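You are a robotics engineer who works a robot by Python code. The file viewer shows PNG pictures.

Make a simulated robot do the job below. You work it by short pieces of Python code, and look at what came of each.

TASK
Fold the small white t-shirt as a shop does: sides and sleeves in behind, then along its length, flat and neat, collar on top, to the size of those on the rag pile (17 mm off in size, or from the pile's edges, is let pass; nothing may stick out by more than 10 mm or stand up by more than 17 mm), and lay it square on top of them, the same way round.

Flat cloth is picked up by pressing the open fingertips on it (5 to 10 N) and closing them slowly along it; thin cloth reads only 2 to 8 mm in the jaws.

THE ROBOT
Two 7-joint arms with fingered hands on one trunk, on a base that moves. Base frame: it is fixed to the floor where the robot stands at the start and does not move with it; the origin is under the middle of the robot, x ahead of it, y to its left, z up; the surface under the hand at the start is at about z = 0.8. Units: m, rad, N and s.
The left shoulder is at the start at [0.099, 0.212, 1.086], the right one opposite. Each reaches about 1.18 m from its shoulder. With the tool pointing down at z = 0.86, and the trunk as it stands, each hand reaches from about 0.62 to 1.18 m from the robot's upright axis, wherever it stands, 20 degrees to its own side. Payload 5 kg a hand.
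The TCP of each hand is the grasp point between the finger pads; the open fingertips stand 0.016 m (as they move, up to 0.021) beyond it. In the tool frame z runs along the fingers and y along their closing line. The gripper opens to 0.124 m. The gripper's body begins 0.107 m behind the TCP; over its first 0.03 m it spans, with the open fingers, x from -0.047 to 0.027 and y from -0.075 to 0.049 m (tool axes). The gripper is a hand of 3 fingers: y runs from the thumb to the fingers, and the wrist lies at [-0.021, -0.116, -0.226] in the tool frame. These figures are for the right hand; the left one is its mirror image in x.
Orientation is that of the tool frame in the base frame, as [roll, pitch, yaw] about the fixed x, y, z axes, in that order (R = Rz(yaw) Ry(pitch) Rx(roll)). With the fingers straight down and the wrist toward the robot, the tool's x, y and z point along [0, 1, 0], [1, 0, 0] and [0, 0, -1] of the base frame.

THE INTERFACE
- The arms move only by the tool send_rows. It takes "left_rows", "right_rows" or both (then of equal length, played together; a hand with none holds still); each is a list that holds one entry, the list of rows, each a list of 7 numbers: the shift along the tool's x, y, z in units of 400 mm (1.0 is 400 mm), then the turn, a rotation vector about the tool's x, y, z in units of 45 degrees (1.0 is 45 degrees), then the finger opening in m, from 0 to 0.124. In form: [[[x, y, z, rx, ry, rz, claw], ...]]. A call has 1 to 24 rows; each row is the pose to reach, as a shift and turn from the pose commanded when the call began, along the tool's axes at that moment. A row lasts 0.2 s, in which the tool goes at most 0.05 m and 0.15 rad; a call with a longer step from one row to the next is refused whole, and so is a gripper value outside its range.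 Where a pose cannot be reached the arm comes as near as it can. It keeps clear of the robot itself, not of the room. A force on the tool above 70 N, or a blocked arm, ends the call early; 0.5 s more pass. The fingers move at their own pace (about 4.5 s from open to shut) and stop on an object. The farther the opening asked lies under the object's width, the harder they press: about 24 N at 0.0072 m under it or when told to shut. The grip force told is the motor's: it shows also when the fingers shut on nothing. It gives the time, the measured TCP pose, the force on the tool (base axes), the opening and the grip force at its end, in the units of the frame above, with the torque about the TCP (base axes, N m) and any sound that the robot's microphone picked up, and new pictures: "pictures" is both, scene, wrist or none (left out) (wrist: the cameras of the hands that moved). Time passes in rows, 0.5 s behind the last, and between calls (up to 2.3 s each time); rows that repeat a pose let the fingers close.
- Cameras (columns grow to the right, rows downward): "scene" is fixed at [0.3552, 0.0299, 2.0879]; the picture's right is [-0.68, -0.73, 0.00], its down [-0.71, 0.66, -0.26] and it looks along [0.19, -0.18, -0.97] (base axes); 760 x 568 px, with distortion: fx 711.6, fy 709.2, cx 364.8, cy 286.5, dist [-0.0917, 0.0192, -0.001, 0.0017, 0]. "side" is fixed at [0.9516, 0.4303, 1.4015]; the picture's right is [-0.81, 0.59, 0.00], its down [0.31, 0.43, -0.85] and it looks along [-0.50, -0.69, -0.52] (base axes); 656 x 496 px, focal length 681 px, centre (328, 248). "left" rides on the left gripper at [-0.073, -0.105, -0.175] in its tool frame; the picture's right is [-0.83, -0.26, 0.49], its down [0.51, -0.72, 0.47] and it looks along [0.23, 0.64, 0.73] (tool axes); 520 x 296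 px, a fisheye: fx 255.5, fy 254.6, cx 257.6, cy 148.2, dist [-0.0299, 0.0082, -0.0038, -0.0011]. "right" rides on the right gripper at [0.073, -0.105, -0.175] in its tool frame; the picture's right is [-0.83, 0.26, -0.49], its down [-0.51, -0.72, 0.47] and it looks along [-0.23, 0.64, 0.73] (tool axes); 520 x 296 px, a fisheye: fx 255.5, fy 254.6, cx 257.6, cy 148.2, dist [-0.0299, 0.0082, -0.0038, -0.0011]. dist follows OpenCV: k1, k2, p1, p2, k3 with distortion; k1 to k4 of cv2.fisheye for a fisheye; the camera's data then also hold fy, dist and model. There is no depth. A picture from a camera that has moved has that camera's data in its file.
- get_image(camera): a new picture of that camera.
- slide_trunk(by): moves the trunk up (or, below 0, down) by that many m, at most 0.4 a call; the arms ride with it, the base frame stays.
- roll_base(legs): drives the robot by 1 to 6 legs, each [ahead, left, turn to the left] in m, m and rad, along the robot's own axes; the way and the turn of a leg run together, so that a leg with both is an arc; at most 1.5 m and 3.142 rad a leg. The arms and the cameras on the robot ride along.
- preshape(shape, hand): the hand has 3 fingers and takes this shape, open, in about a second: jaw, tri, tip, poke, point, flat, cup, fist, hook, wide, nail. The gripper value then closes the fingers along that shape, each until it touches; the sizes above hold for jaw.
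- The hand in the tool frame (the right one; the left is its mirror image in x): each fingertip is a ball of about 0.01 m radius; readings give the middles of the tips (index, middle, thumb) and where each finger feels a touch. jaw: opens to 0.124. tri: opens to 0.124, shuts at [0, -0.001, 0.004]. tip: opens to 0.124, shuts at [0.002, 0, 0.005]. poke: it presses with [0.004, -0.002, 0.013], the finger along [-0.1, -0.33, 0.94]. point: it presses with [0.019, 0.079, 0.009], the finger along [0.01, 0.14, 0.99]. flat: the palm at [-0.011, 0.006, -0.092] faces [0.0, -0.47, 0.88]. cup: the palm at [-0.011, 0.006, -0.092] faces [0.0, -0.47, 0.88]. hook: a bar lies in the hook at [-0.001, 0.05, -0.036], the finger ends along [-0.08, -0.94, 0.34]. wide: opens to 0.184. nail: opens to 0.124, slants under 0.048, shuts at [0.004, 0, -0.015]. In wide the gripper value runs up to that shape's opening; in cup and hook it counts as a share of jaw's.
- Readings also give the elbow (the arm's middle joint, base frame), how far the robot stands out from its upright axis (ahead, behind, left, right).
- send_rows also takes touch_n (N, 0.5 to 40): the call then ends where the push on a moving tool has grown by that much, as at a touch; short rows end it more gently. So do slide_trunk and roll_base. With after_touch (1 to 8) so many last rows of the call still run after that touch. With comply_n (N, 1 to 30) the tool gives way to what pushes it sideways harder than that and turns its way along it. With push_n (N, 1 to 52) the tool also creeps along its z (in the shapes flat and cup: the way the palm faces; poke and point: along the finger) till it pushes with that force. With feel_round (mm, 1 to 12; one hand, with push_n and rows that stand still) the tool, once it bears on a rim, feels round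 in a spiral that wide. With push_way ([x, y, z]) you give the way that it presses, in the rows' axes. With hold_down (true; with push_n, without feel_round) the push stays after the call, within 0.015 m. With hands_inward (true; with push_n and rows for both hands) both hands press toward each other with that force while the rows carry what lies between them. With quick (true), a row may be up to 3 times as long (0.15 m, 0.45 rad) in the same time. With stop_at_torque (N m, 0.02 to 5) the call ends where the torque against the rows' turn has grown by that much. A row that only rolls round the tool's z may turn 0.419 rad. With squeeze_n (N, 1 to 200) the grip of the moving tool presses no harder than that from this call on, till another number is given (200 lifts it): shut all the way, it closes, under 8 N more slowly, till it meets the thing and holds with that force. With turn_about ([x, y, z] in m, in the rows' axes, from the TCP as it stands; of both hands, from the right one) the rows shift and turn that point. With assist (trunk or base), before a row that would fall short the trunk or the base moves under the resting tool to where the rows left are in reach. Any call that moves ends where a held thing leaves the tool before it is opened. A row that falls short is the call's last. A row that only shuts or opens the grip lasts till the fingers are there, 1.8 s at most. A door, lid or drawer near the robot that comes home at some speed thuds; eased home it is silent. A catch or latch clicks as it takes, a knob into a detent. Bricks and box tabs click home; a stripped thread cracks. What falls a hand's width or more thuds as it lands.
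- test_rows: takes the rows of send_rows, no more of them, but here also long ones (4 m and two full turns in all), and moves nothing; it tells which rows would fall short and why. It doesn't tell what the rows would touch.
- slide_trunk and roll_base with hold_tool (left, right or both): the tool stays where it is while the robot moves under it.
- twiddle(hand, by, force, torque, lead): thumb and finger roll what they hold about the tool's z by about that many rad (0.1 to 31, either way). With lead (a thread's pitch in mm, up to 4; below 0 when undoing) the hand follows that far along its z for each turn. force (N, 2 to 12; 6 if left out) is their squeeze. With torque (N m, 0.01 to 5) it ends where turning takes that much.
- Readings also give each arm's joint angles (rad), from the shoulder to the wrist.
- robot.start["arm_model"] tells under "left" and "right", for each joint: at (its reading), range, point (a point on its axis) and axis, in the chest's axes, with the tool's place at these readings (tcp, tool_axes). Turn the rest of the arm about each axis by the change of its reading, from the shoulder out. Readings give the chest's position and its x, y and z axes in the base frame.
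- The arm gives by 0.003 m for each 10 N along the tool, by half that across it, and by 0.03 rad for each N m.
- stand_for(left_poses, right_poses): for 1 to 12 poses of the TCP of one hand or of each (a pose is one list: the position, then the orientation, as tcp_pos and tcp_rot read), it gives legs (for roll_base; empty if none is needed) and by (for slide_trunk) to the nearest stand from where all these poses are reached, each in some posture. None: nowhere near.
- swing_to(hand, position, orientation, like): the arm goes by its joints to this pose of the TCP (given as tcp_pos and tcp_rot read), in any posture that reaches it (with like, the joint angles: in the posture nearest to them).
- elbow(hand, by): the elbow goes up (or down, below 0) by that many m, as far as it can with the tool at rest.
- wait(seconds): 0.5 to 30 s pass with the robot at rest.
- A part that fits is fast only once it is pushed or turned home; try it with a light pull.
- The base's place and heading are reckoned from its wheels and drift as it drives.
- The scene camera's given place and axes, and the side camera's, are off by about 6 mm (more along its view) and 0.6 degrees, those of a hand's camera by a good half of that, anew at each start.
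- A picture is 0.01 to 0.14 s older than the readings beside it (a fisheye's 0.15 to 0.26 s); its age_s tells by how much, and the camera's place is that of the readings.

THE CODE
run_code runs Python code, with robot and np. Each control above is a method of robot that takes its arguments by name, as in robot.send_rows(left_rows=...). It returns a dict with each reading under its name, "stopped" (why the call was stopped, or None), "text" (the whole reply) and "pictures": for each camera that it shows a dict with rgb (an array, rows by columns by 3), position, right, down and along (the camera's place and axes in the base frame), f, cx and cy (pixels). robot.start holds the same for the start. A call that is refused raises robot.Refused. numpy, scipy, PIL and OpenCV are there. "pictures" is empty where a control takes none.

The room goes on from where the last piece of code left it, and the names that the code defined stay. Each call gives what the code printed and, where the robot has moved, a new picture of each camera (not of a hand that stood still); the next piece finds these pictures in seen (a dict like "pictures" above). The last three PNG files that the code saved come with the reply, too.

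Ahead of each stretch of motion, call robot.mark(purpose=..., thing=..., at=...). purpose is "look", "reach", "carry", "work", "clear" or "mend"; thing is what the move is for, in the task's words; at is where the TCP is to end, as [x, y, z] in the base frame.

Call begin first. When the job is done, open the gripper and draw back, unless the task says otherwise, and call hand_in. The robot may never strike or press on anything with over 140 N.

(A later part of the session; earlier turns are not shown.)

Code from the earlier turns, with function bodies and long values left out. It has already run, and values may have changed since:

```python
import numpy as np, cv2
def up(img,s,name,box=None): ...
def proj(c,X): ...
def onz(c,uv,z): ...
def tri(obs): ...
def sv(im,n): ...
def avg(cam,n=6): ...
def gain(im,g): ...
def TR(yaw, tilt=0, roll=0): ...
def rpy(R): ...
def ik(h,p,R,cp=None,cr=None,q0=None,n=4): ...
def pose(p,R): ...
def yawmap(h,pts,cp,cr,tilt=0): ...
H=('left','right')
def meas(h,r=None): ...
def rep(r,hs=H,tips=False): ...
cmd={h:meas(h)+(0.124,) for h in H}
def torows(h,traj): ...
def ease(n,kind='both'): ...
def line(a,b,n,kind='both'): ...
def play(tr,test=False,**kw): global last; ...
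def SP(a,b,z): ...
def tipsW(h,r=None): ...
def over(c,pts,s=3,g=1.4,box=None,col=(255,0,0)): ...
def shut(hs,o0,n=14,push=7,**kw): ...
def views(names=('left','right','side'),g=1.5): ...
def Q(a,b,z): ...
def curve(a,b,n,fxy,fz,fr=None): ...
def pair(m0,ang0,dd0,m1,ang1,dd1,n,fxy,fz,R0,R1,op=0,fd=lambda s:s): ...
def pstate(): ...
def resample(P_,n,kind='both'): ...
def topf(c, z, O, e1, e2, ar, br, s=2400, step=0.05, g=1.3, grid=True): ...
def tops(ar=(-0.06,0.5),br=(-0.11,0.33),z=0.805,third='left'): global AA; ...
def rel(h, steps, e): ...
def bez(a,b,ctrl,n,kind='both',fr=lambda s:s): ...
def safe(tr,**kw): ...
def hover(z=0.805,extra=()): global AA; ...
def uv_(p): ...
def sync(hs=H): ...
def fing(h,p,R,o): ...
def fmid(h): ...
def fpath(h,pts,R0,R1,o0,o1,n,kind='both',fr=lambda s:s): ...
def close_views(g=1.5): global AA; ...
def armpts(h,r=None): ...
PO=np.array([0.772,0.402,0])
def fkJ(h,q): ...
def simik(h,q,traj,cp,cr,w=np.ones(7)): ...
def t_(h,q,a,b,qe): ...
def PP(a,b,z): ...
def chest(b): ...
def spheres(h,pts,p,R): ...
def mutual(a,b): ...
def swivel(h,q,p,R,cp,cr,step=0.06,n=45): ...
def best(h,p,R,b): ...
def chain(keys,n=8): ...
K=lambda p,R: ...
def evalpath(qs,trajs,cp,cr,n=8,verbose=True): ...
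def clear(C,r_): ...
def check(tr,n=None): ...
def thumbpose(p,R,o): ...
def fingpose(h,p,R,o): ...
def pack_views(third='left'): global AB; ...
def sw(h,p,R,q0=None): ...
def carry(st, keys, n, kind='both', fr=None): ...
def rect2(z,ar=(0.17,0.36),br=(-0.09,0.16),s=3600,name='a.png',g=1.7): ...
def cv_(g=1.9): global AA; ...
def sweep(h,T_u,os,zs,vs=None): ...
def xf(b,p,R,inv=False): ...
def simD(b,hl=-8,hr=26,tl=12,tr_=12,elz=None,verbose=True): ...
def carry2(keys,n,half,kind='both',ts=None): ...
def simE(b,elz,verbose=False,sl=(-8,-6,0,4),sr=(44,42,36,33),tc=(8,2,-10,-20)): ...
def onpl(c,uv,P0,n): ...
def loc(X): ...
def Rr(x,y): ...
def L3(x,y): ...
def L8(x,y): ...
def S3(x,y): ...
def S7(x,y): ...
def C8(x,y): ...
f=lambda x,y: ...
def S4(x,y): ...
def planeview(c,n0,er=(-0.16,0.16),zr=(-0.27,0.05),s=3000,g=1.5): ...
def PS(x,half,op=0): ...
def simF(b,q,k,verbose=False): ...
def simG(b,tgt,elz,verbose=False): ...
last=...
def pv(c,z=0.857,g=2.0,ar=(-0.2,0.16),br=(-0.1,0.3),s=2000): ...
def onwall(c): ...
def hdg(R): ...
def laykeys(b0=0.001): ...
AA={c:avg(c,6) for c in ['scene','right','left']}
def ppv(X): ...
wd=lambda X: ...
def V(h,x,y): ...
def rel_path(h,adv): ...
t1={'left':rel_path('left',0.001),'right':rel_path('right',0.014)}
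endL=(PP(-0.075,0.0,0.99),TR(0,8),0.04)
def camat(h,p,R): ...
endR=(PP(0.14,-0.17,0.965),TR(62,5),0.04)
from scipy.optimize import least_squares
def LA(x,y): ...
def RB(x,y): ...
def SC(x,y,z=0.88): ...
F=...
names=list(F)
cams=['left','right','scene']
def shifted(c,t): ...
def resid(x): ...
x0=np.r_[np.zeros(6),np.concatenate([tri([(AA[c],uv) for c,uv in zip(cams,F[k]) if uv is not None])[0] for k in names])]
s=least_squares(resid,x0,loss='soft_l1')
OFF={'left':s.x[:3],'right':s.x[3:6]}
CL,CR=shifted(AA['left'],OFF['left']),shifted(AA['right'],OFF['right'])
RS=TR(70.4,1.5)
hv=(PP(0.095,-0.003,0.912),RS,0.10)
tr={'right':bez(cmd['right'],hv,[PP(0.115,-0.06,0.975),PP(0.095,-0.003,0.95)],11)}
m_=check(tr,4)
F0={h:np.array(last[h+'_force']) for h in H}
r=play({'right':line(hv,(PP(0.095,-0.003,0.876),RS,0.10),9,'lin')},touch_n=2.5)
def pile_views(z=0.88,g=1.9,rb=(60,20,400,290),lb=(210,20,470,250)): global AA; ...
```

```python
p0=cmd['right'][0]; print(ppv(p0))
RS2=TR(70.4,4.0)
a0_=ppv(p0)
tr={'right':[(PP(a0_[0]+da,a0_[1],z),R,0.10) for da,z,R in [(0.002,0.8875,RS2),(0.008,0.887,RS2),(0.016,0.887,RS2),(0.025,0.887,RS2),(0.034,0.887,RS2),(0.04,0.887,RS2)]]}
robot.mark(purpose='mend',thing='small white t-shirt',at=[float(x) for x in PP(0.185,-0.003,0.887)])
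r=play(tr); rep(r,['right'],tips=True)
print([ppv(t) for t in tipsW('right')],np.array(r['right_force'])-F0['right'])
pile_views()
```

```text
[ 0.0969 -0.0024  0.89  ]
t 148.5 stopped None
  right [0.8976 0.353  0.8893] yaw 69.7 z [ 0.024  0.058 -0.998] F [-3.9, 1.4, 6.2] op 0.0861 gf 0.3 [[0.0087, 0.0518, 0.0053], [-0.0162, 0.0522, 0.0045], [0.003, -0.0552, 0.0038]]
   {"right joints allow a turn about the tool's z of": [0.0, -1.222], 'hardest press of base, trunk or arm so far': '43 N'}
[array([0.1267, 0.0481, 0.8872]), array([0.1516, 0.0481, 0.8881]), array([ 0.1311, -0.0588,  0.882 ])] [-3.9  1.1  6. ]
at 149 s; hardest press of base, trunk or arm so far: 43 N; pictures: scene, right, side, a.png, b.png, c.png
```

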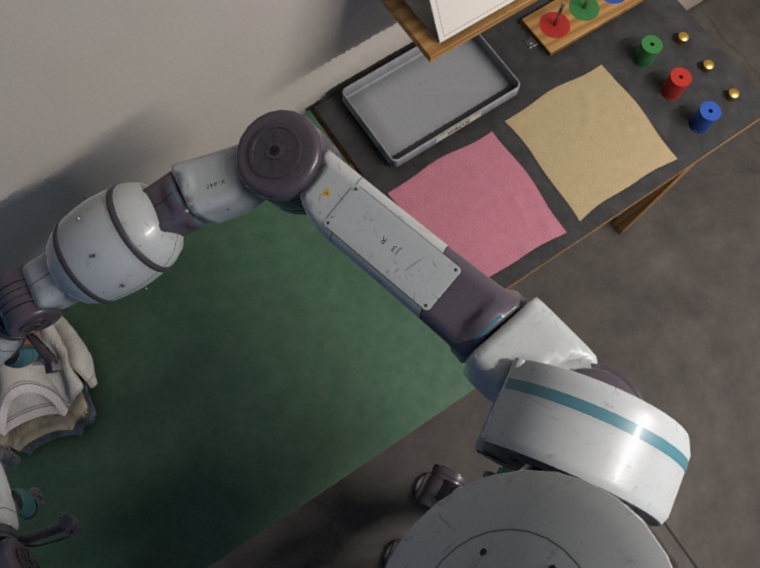

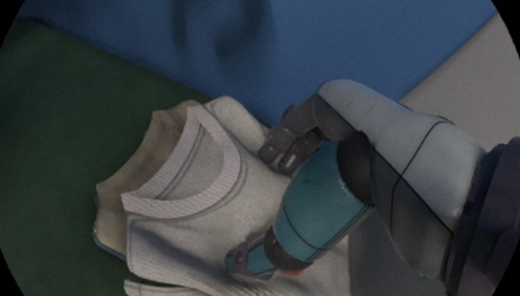

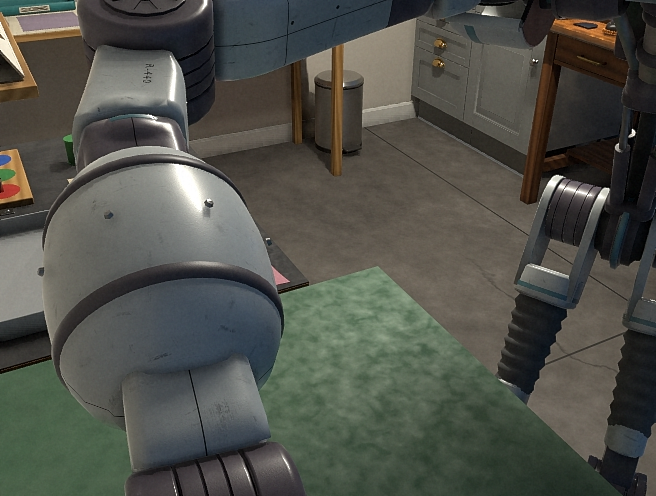

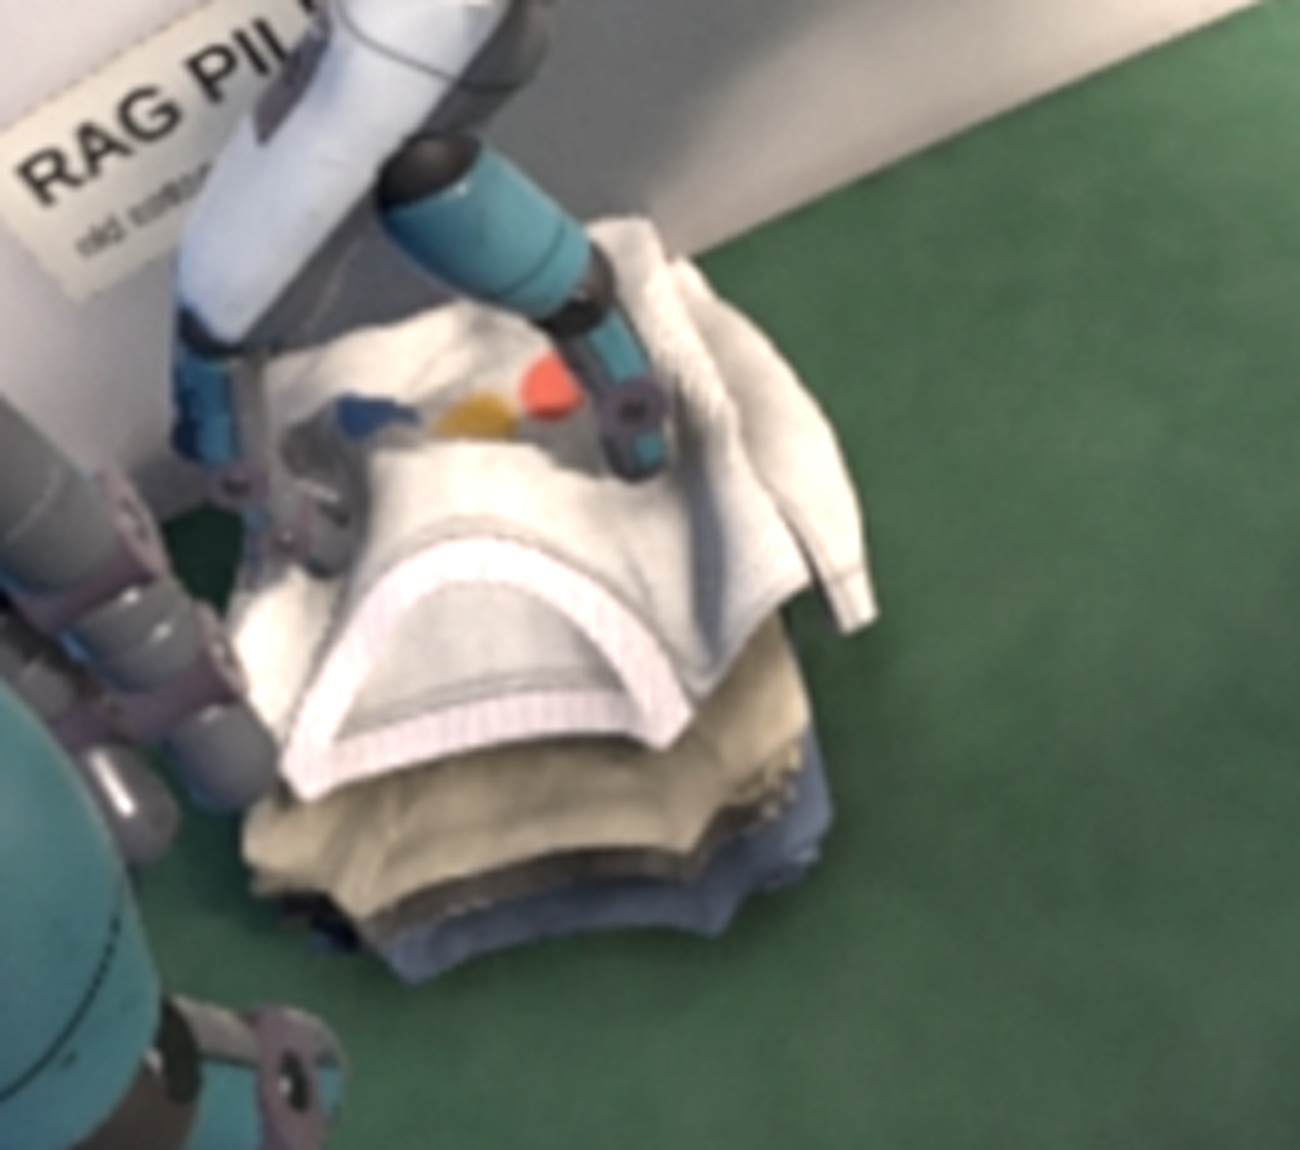

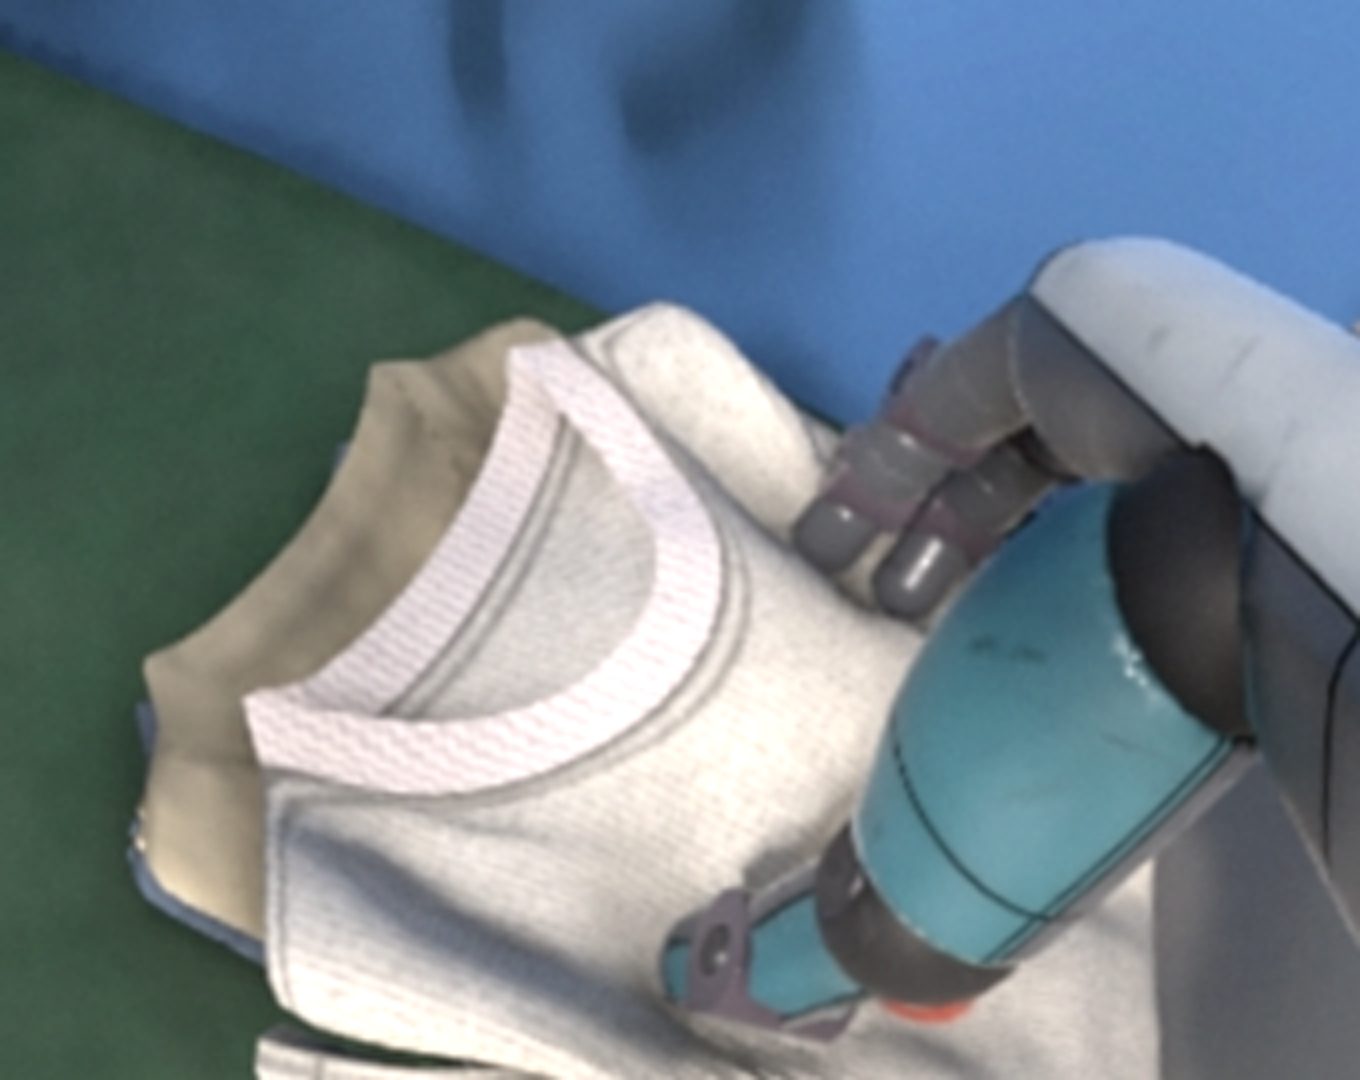

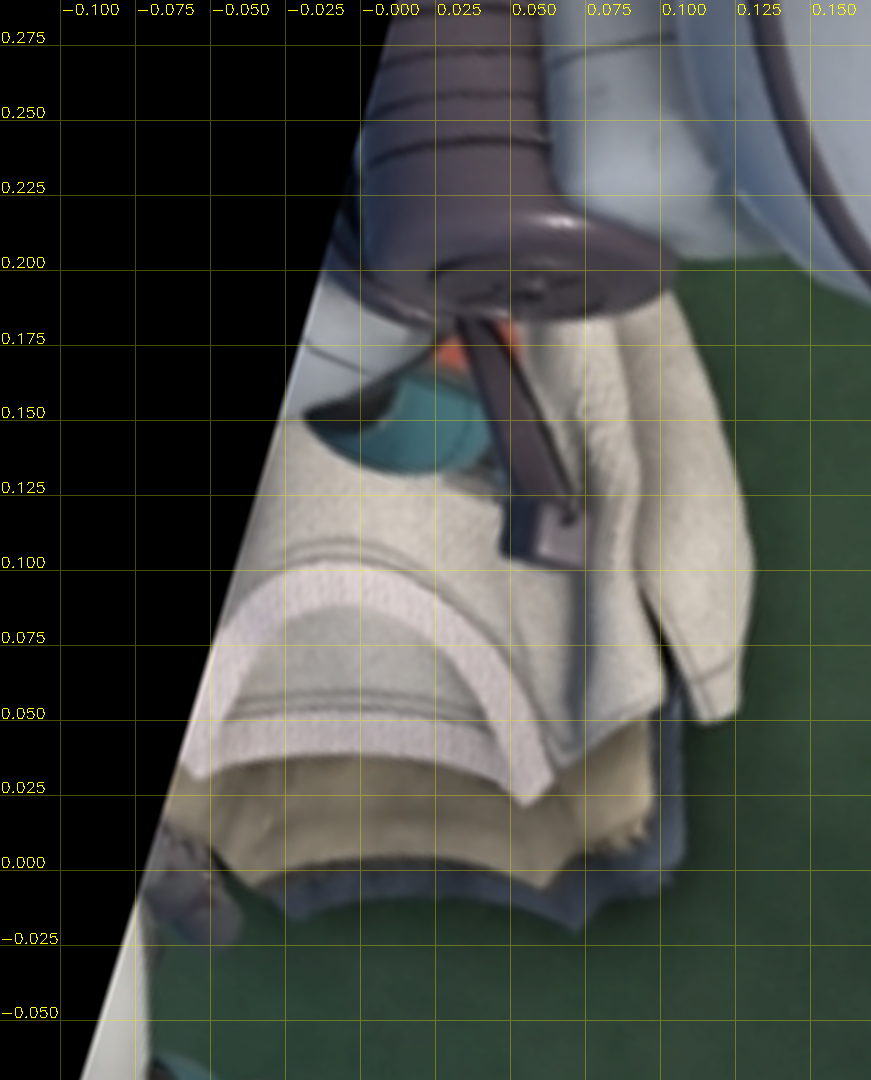

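```python
AT=dict(AA); a0_=ppv(cmd['right'][0])
tr={'right':[(PP(a0_[0]+da,a0_[1],z),RS2,0.10) for da,z in [(-0.001,0.8905),(0.002,0.8912),(0.008,0.8912),(0.015,0.8912),(0.02,0.8912)]]}
r=play(tr); rep(r,['right'],tips=True)
print([ppv(t) for t in tipsW('right')],np.array(r['right_force'])-F0['right'])
pile_views()
```

```text
t 150.0 stopped None
  right [0.919  0.3461 0.8917] yaw 69.9 z [ 0.027  0.064 -0.998] F [-1.5, 0.1, 1.0] op 0.0861 gf 0.6 [[0.0087, 0.0518, 0.0053], [-0.0162, 0.0522, 0.0045], [0.0006, -0.0553, 0.0034]]
   {"right joints allow a turn about the tool's z of": [0.0, -1.222], 'hardest press of base, trunk or arm so far': '43 N'}
[array([0.149 , 0.0488, 0.89  ]), array([0.1739, 0.0489, 0.8909]), array([ 0.1561, -0.0583,  0.8845])] [-1.5 -0.2  0.8]
at 150 s; hardest press of base, trunk or arm so far: 43 N; pictures: scene, right, side, a.png, b.png, c.png
```

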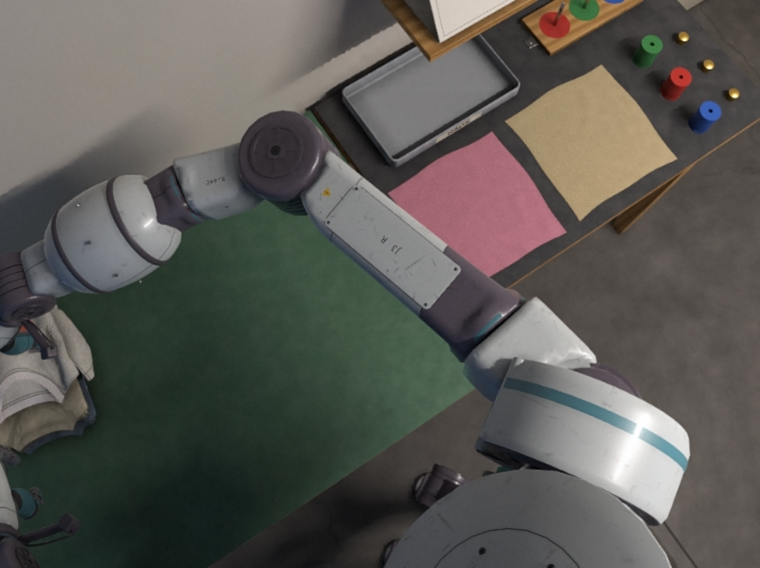

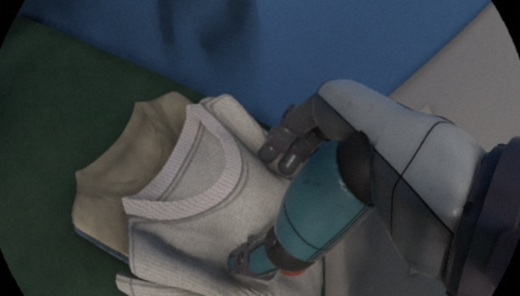

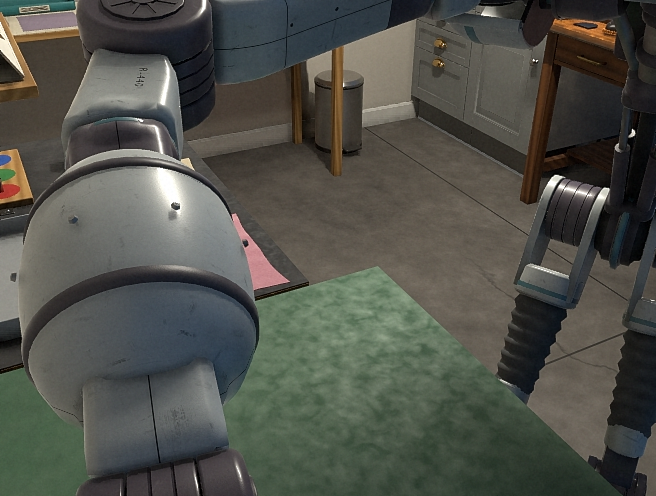

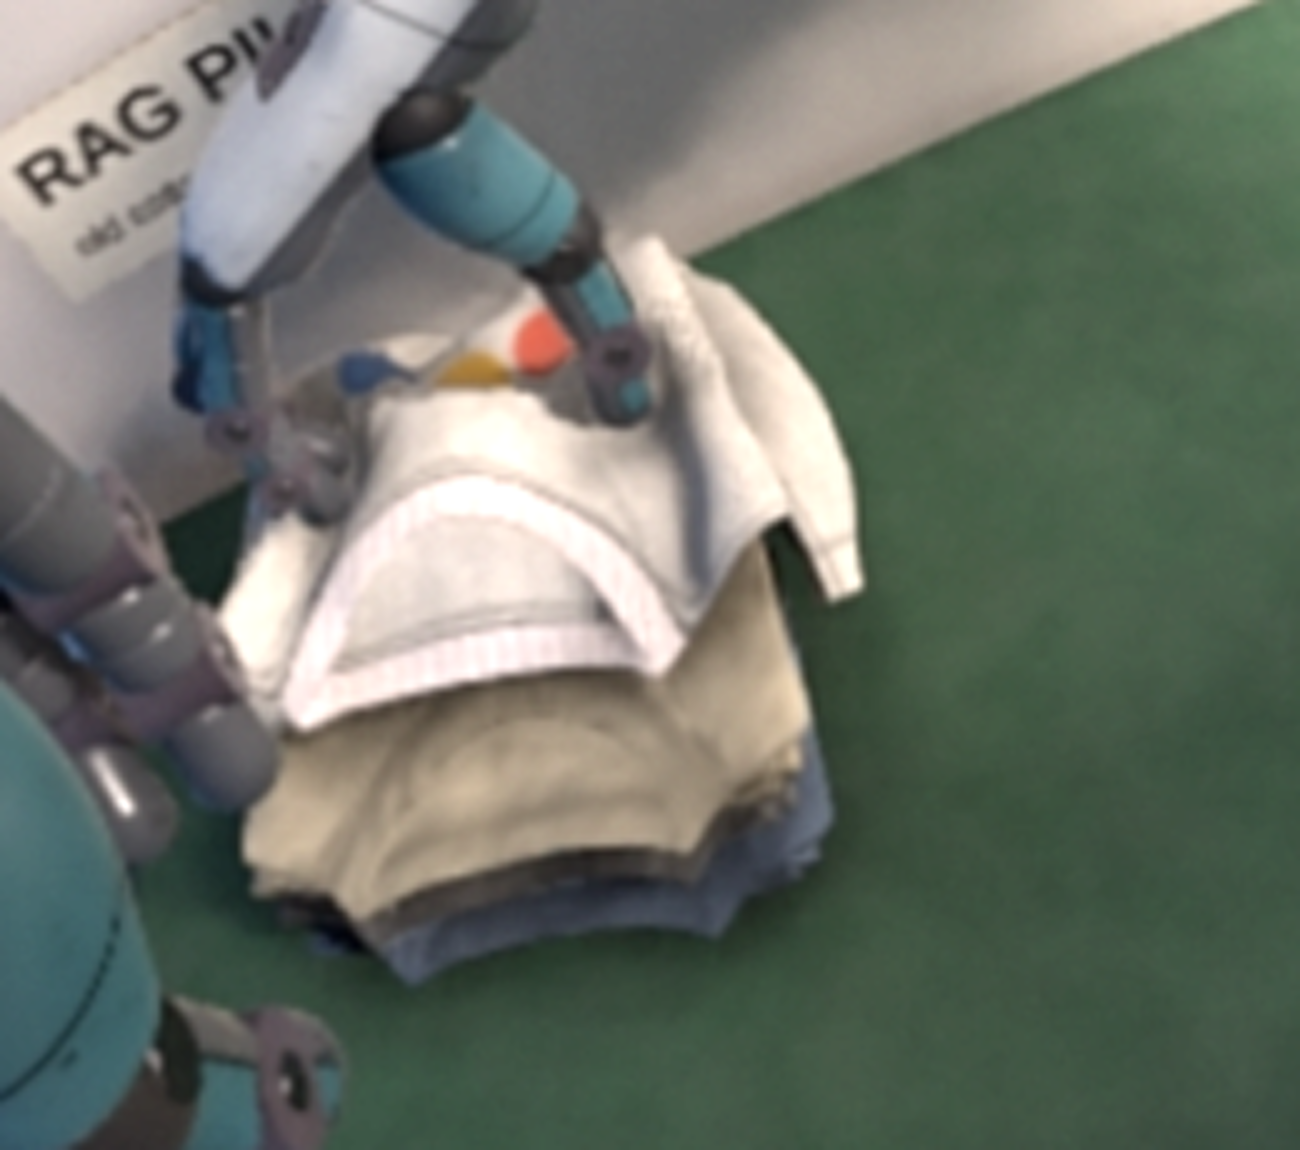

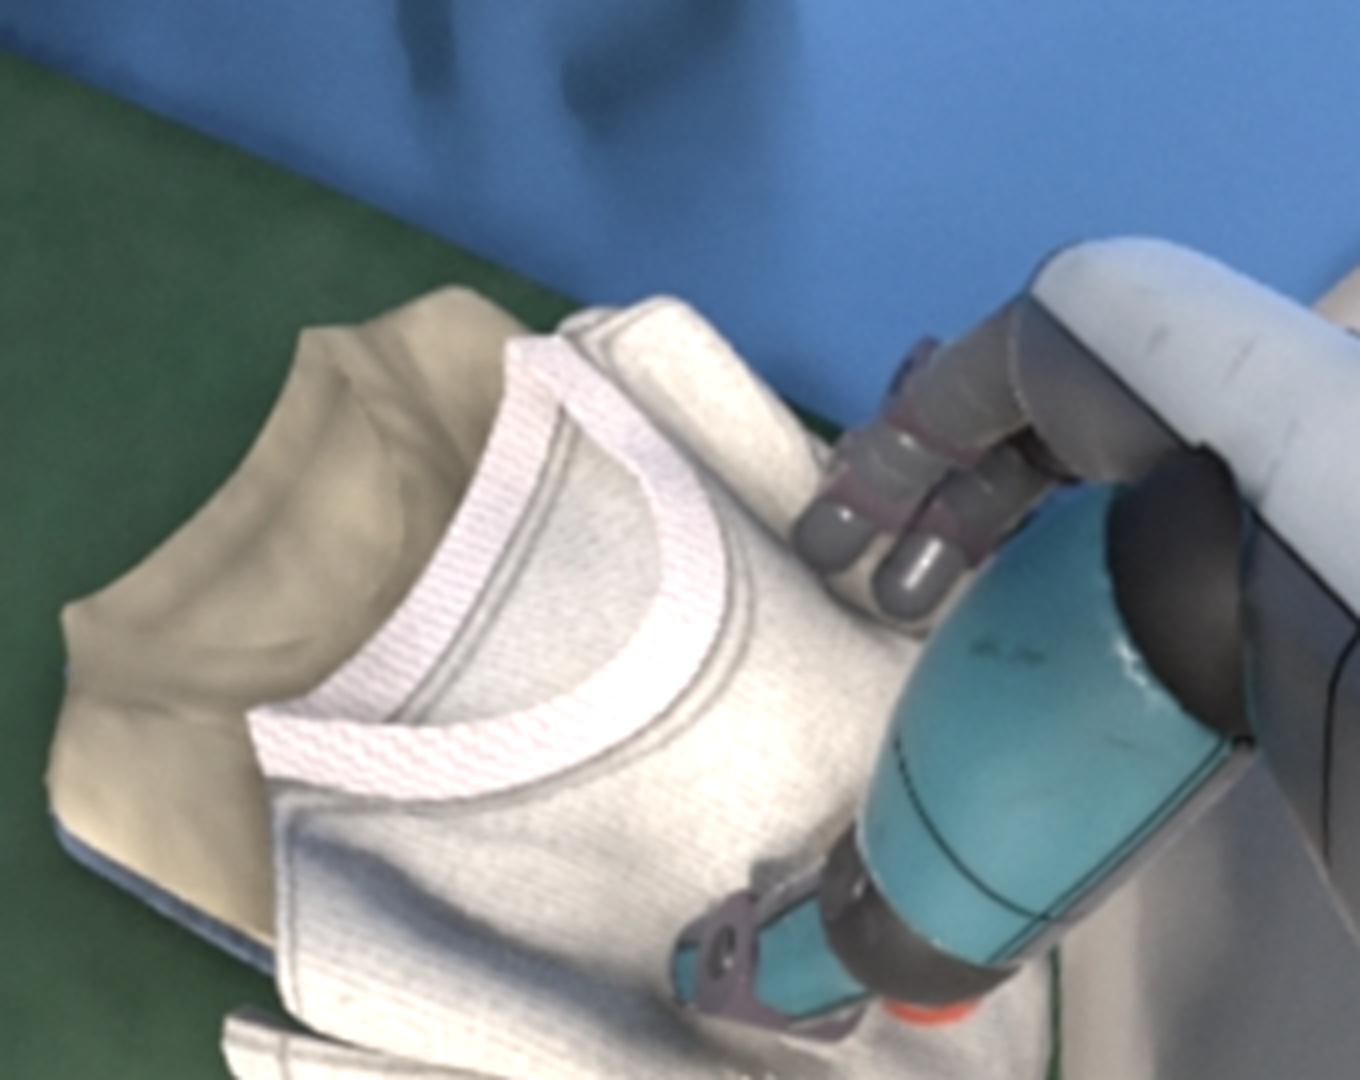

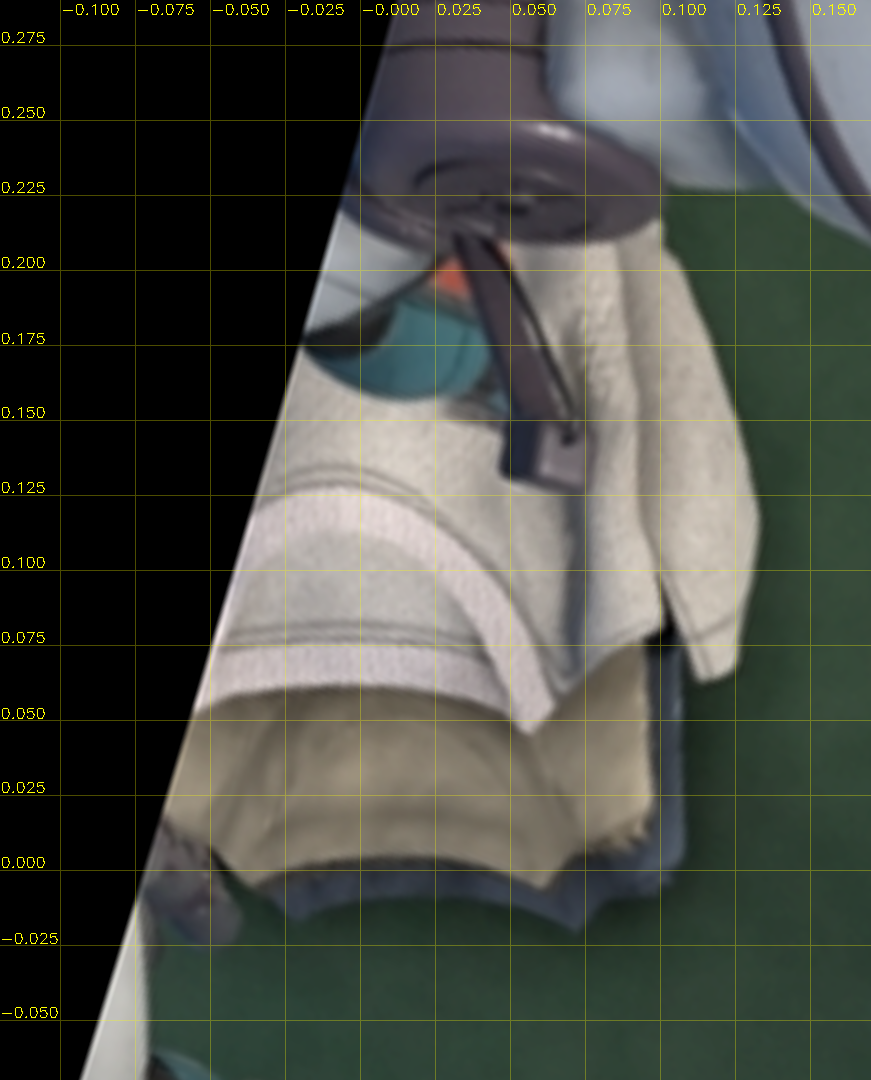

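```python
AU=dict(AA); a0_=ppv(cmd['right'][0])
tr={'right':[(PP(a0_[0]+da,a0_[1],z),RS2,0.10) for da,z in [(0.005,0.8916),(0.012,0.8917),(0.02,0.8917),(0.027,0.8916),(0.032,0.8915)]]}
m_=check(tr)
r=safe(tr); rep(r,['right'],tips=True)
print([ppv(t) for t in tipsW('right')],np.array(r['right_force'])-F0['right'])
pile_views(rb=(10,40,350,296))
```

```text
Lpanel Lwall Ltab Rwall Rtab mutual mgL mgR errL errR
0 [ 0.075  0.361  0.157  0.085  0.183  0.148  0.47   0.788 -0.    -0.001] [0.21 0.49 0.92] [ 0.71 -0.16  1.22]
t 151.5 stopped None
  right [0.9483 0.3349 0.8914] yaw 69.9 z [ 0.025  0.065 -0.998] F [-1.9, 0.0, 1.3] op 0.0861 gf 0.2 [[0.0087, 0.0518, 0.0053], [-0.0162, 0.0522, 0.0045], [0.0013, -0.0536, 0.0041]]
   {"right joints allow a turn about the tool's z of": [0.0, -0.873], 'hardest press of base, trunk or arm so far': '43 N'}
[array([0.1804, 0.0481, 0.8897]), array([0.2053, 0.0482, 0.8906]), array([ 0.1868, -0.0572,  0.8836])] [-1.9 -0.3  1.1]
at 152 s; hardest press of base, trunk or arm so far: 43 N; pictures: scene, right, side, a.png, b.png, c.png
```

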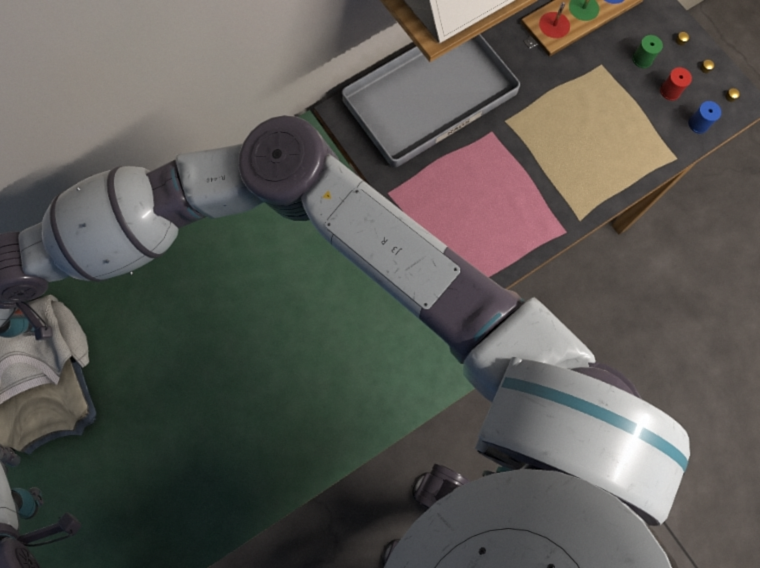

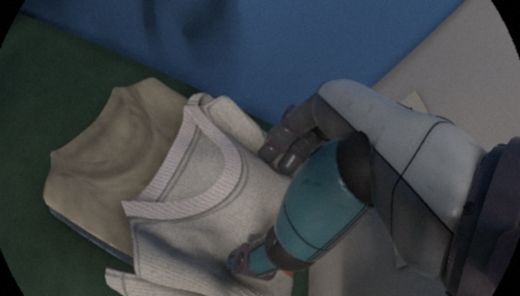

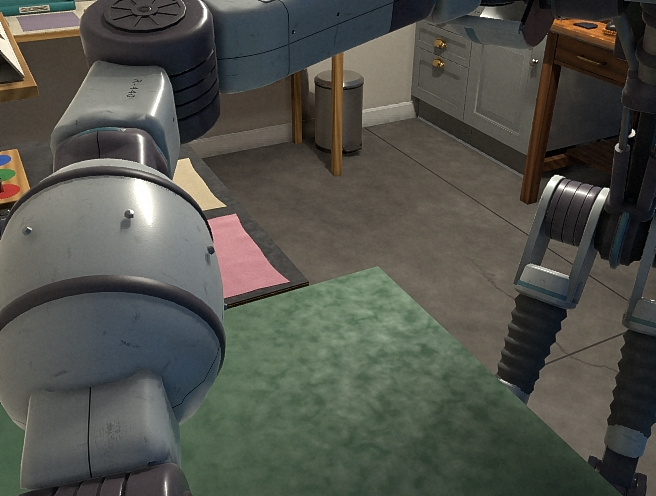

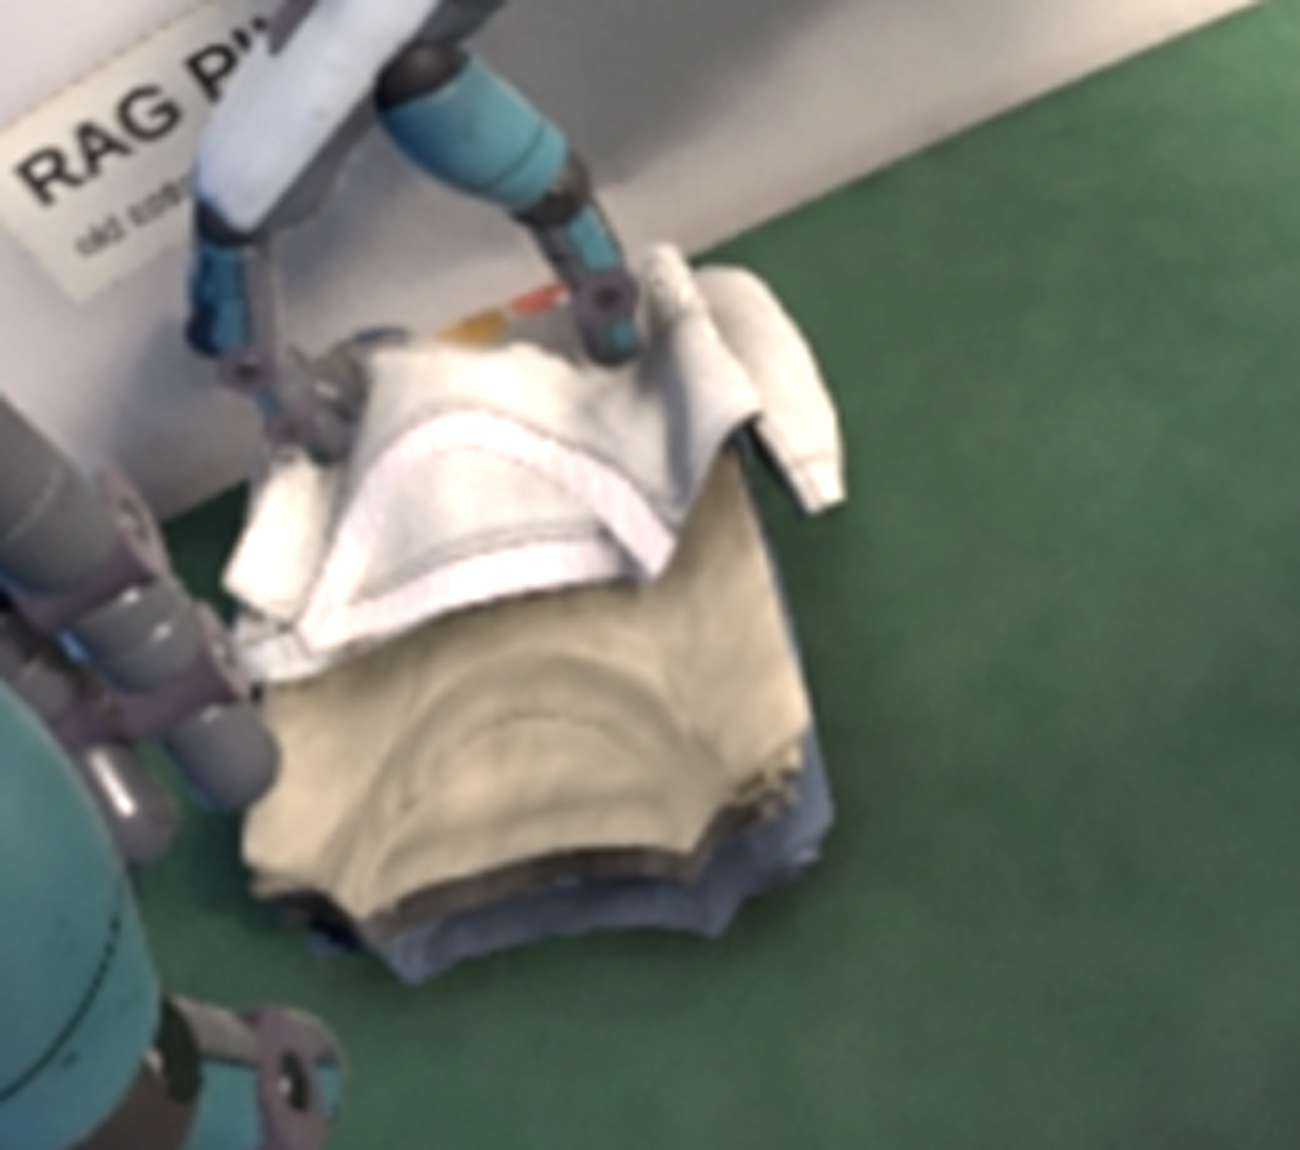

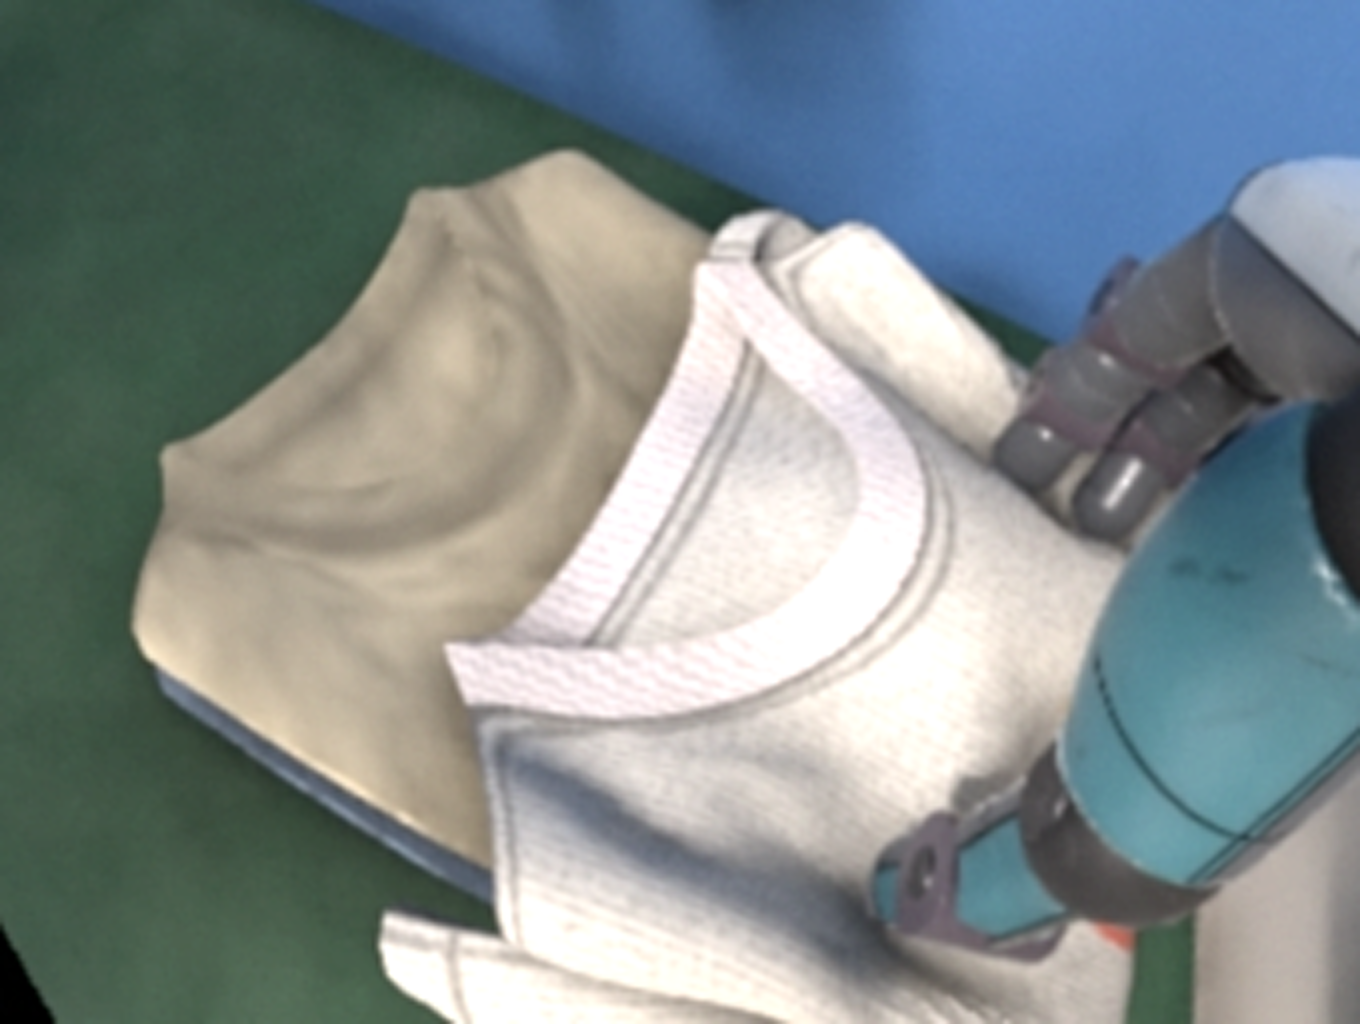

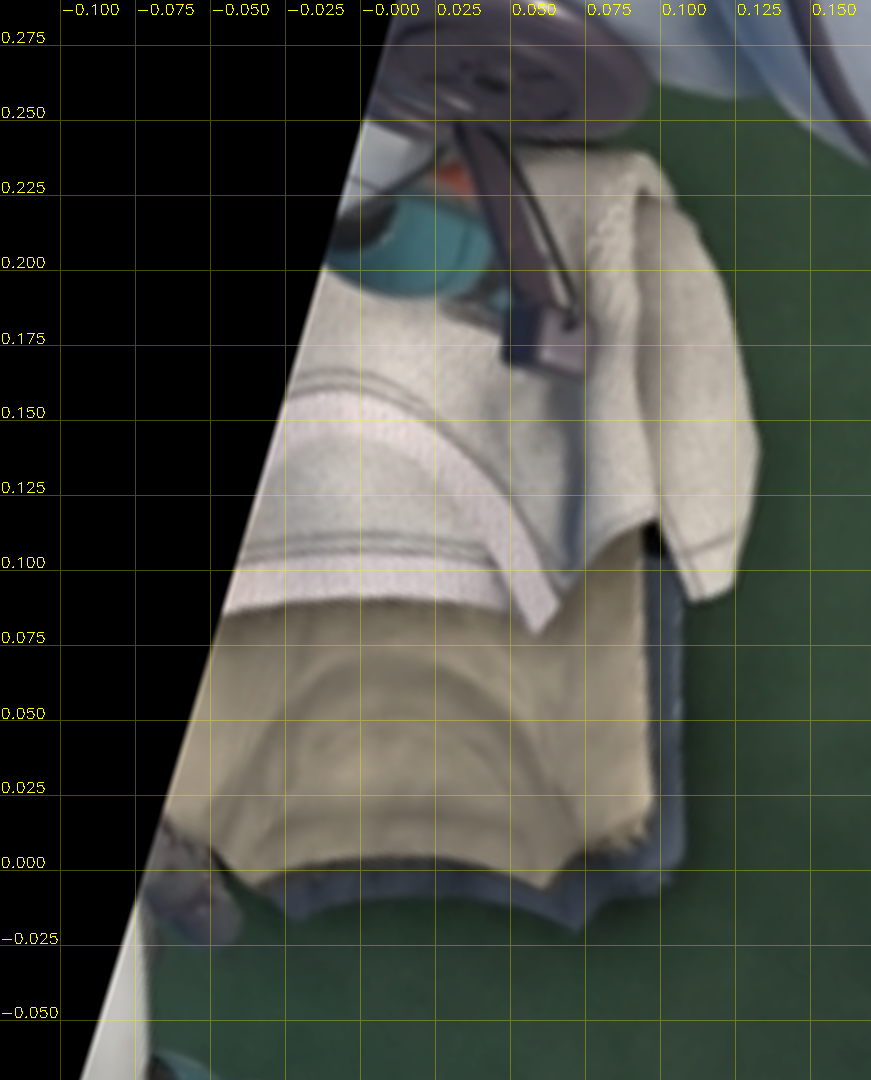

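```python
AV=dict(AA); AA['left']=avg('left',16); AA['right']=avg('right',12)
up(gain(AA['left']['rgb'],1.6),10,'a.png',(245,60,390,170))
up(gain(AA['right']['rgb'],1.7),10,'b.png',(150,70,290,180))
CL,CR=shifted(AA['left'],OFF['left']),shifted(AA['right'],OFF['right'])
def L5(x,y): return (210+x/5-0.4,20+y/5-0.4)
def R4(x,y): return (10+x/4-0.38,40+y/4-0.38)
for k,ob in {'tipR':[(CL,L5(650,583)),(CR,R4(445,645)),(AA['scene'],SC(536,634))],'shR':[(CL,L5(760,412)),(CR,R4(517,945)),(AA['scene'],SC(660,520))],
  'hemc':[(CL,L5(812,515)),(CR,R4(384,913)),(AA['scene'],SC(690,601))],'tipL':[(CL,L5(305,650)),(CR,R4(697,265))],'shL':[(CL,L5(226,583)),(CR,R4(850,224))],'hemL':[(CL,L5(236,645)),(CR,R4(740,214))],
  'piletipR':[(CL,L5(690,852)),(CR,R4(162,450)),(AA['scene'],SC(543,888))],'piletipL':[(CL,L5(362,920)),(CR,R4(413,192)),(AA['scene'],SC(247,888))]}.items():
    X,res=tri(ob); print(k,ppv(X),res)
```

```text
tipR [ 0.0818 -0.0546  0.8696] [array([1.2, 0.1]), array([ 1. , -1.5]), array([-0.2, -0. ])]
shR [ 0.1157 -0.1014  0.8883] [array([1.7, 0.3]), array([-0.4, -2.2]), array([-1. , -0.6])]
hemc [ 0.094  -0.1055  0.8648] [array([ 0.6, -0.2]), array([ 0.7, -1.4]), array([0.2, 0. ])]
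tipL [0.0842 0.0542 0.8817] [array([1.3, 0.5]), array([ 1.6, -1.6])]
shL [0.1107 0.0788 0.896 ] [array([0.7, 0.4]), array([ 1. , -0.9])]
hemL [0.0864 0.0733 0.8887] [array([2.5, 1.1]), array([ 3.1, -3.1])]
piletipR [ 0.0007 -0.0512  0.8537] [array([0.2, 0.6]), array([-0.4,  0. ]), array([-0.4, -0.4])]
piletipL [0.002  0.0491 0.8519] [array([-0.7,  1. ]), array([-0.6, -0.2]), array([ 0.1, -1.2])]
at 152 s; hardest press of base, trunk or arm so far: 43 N; pictures: a.png, b.png
```

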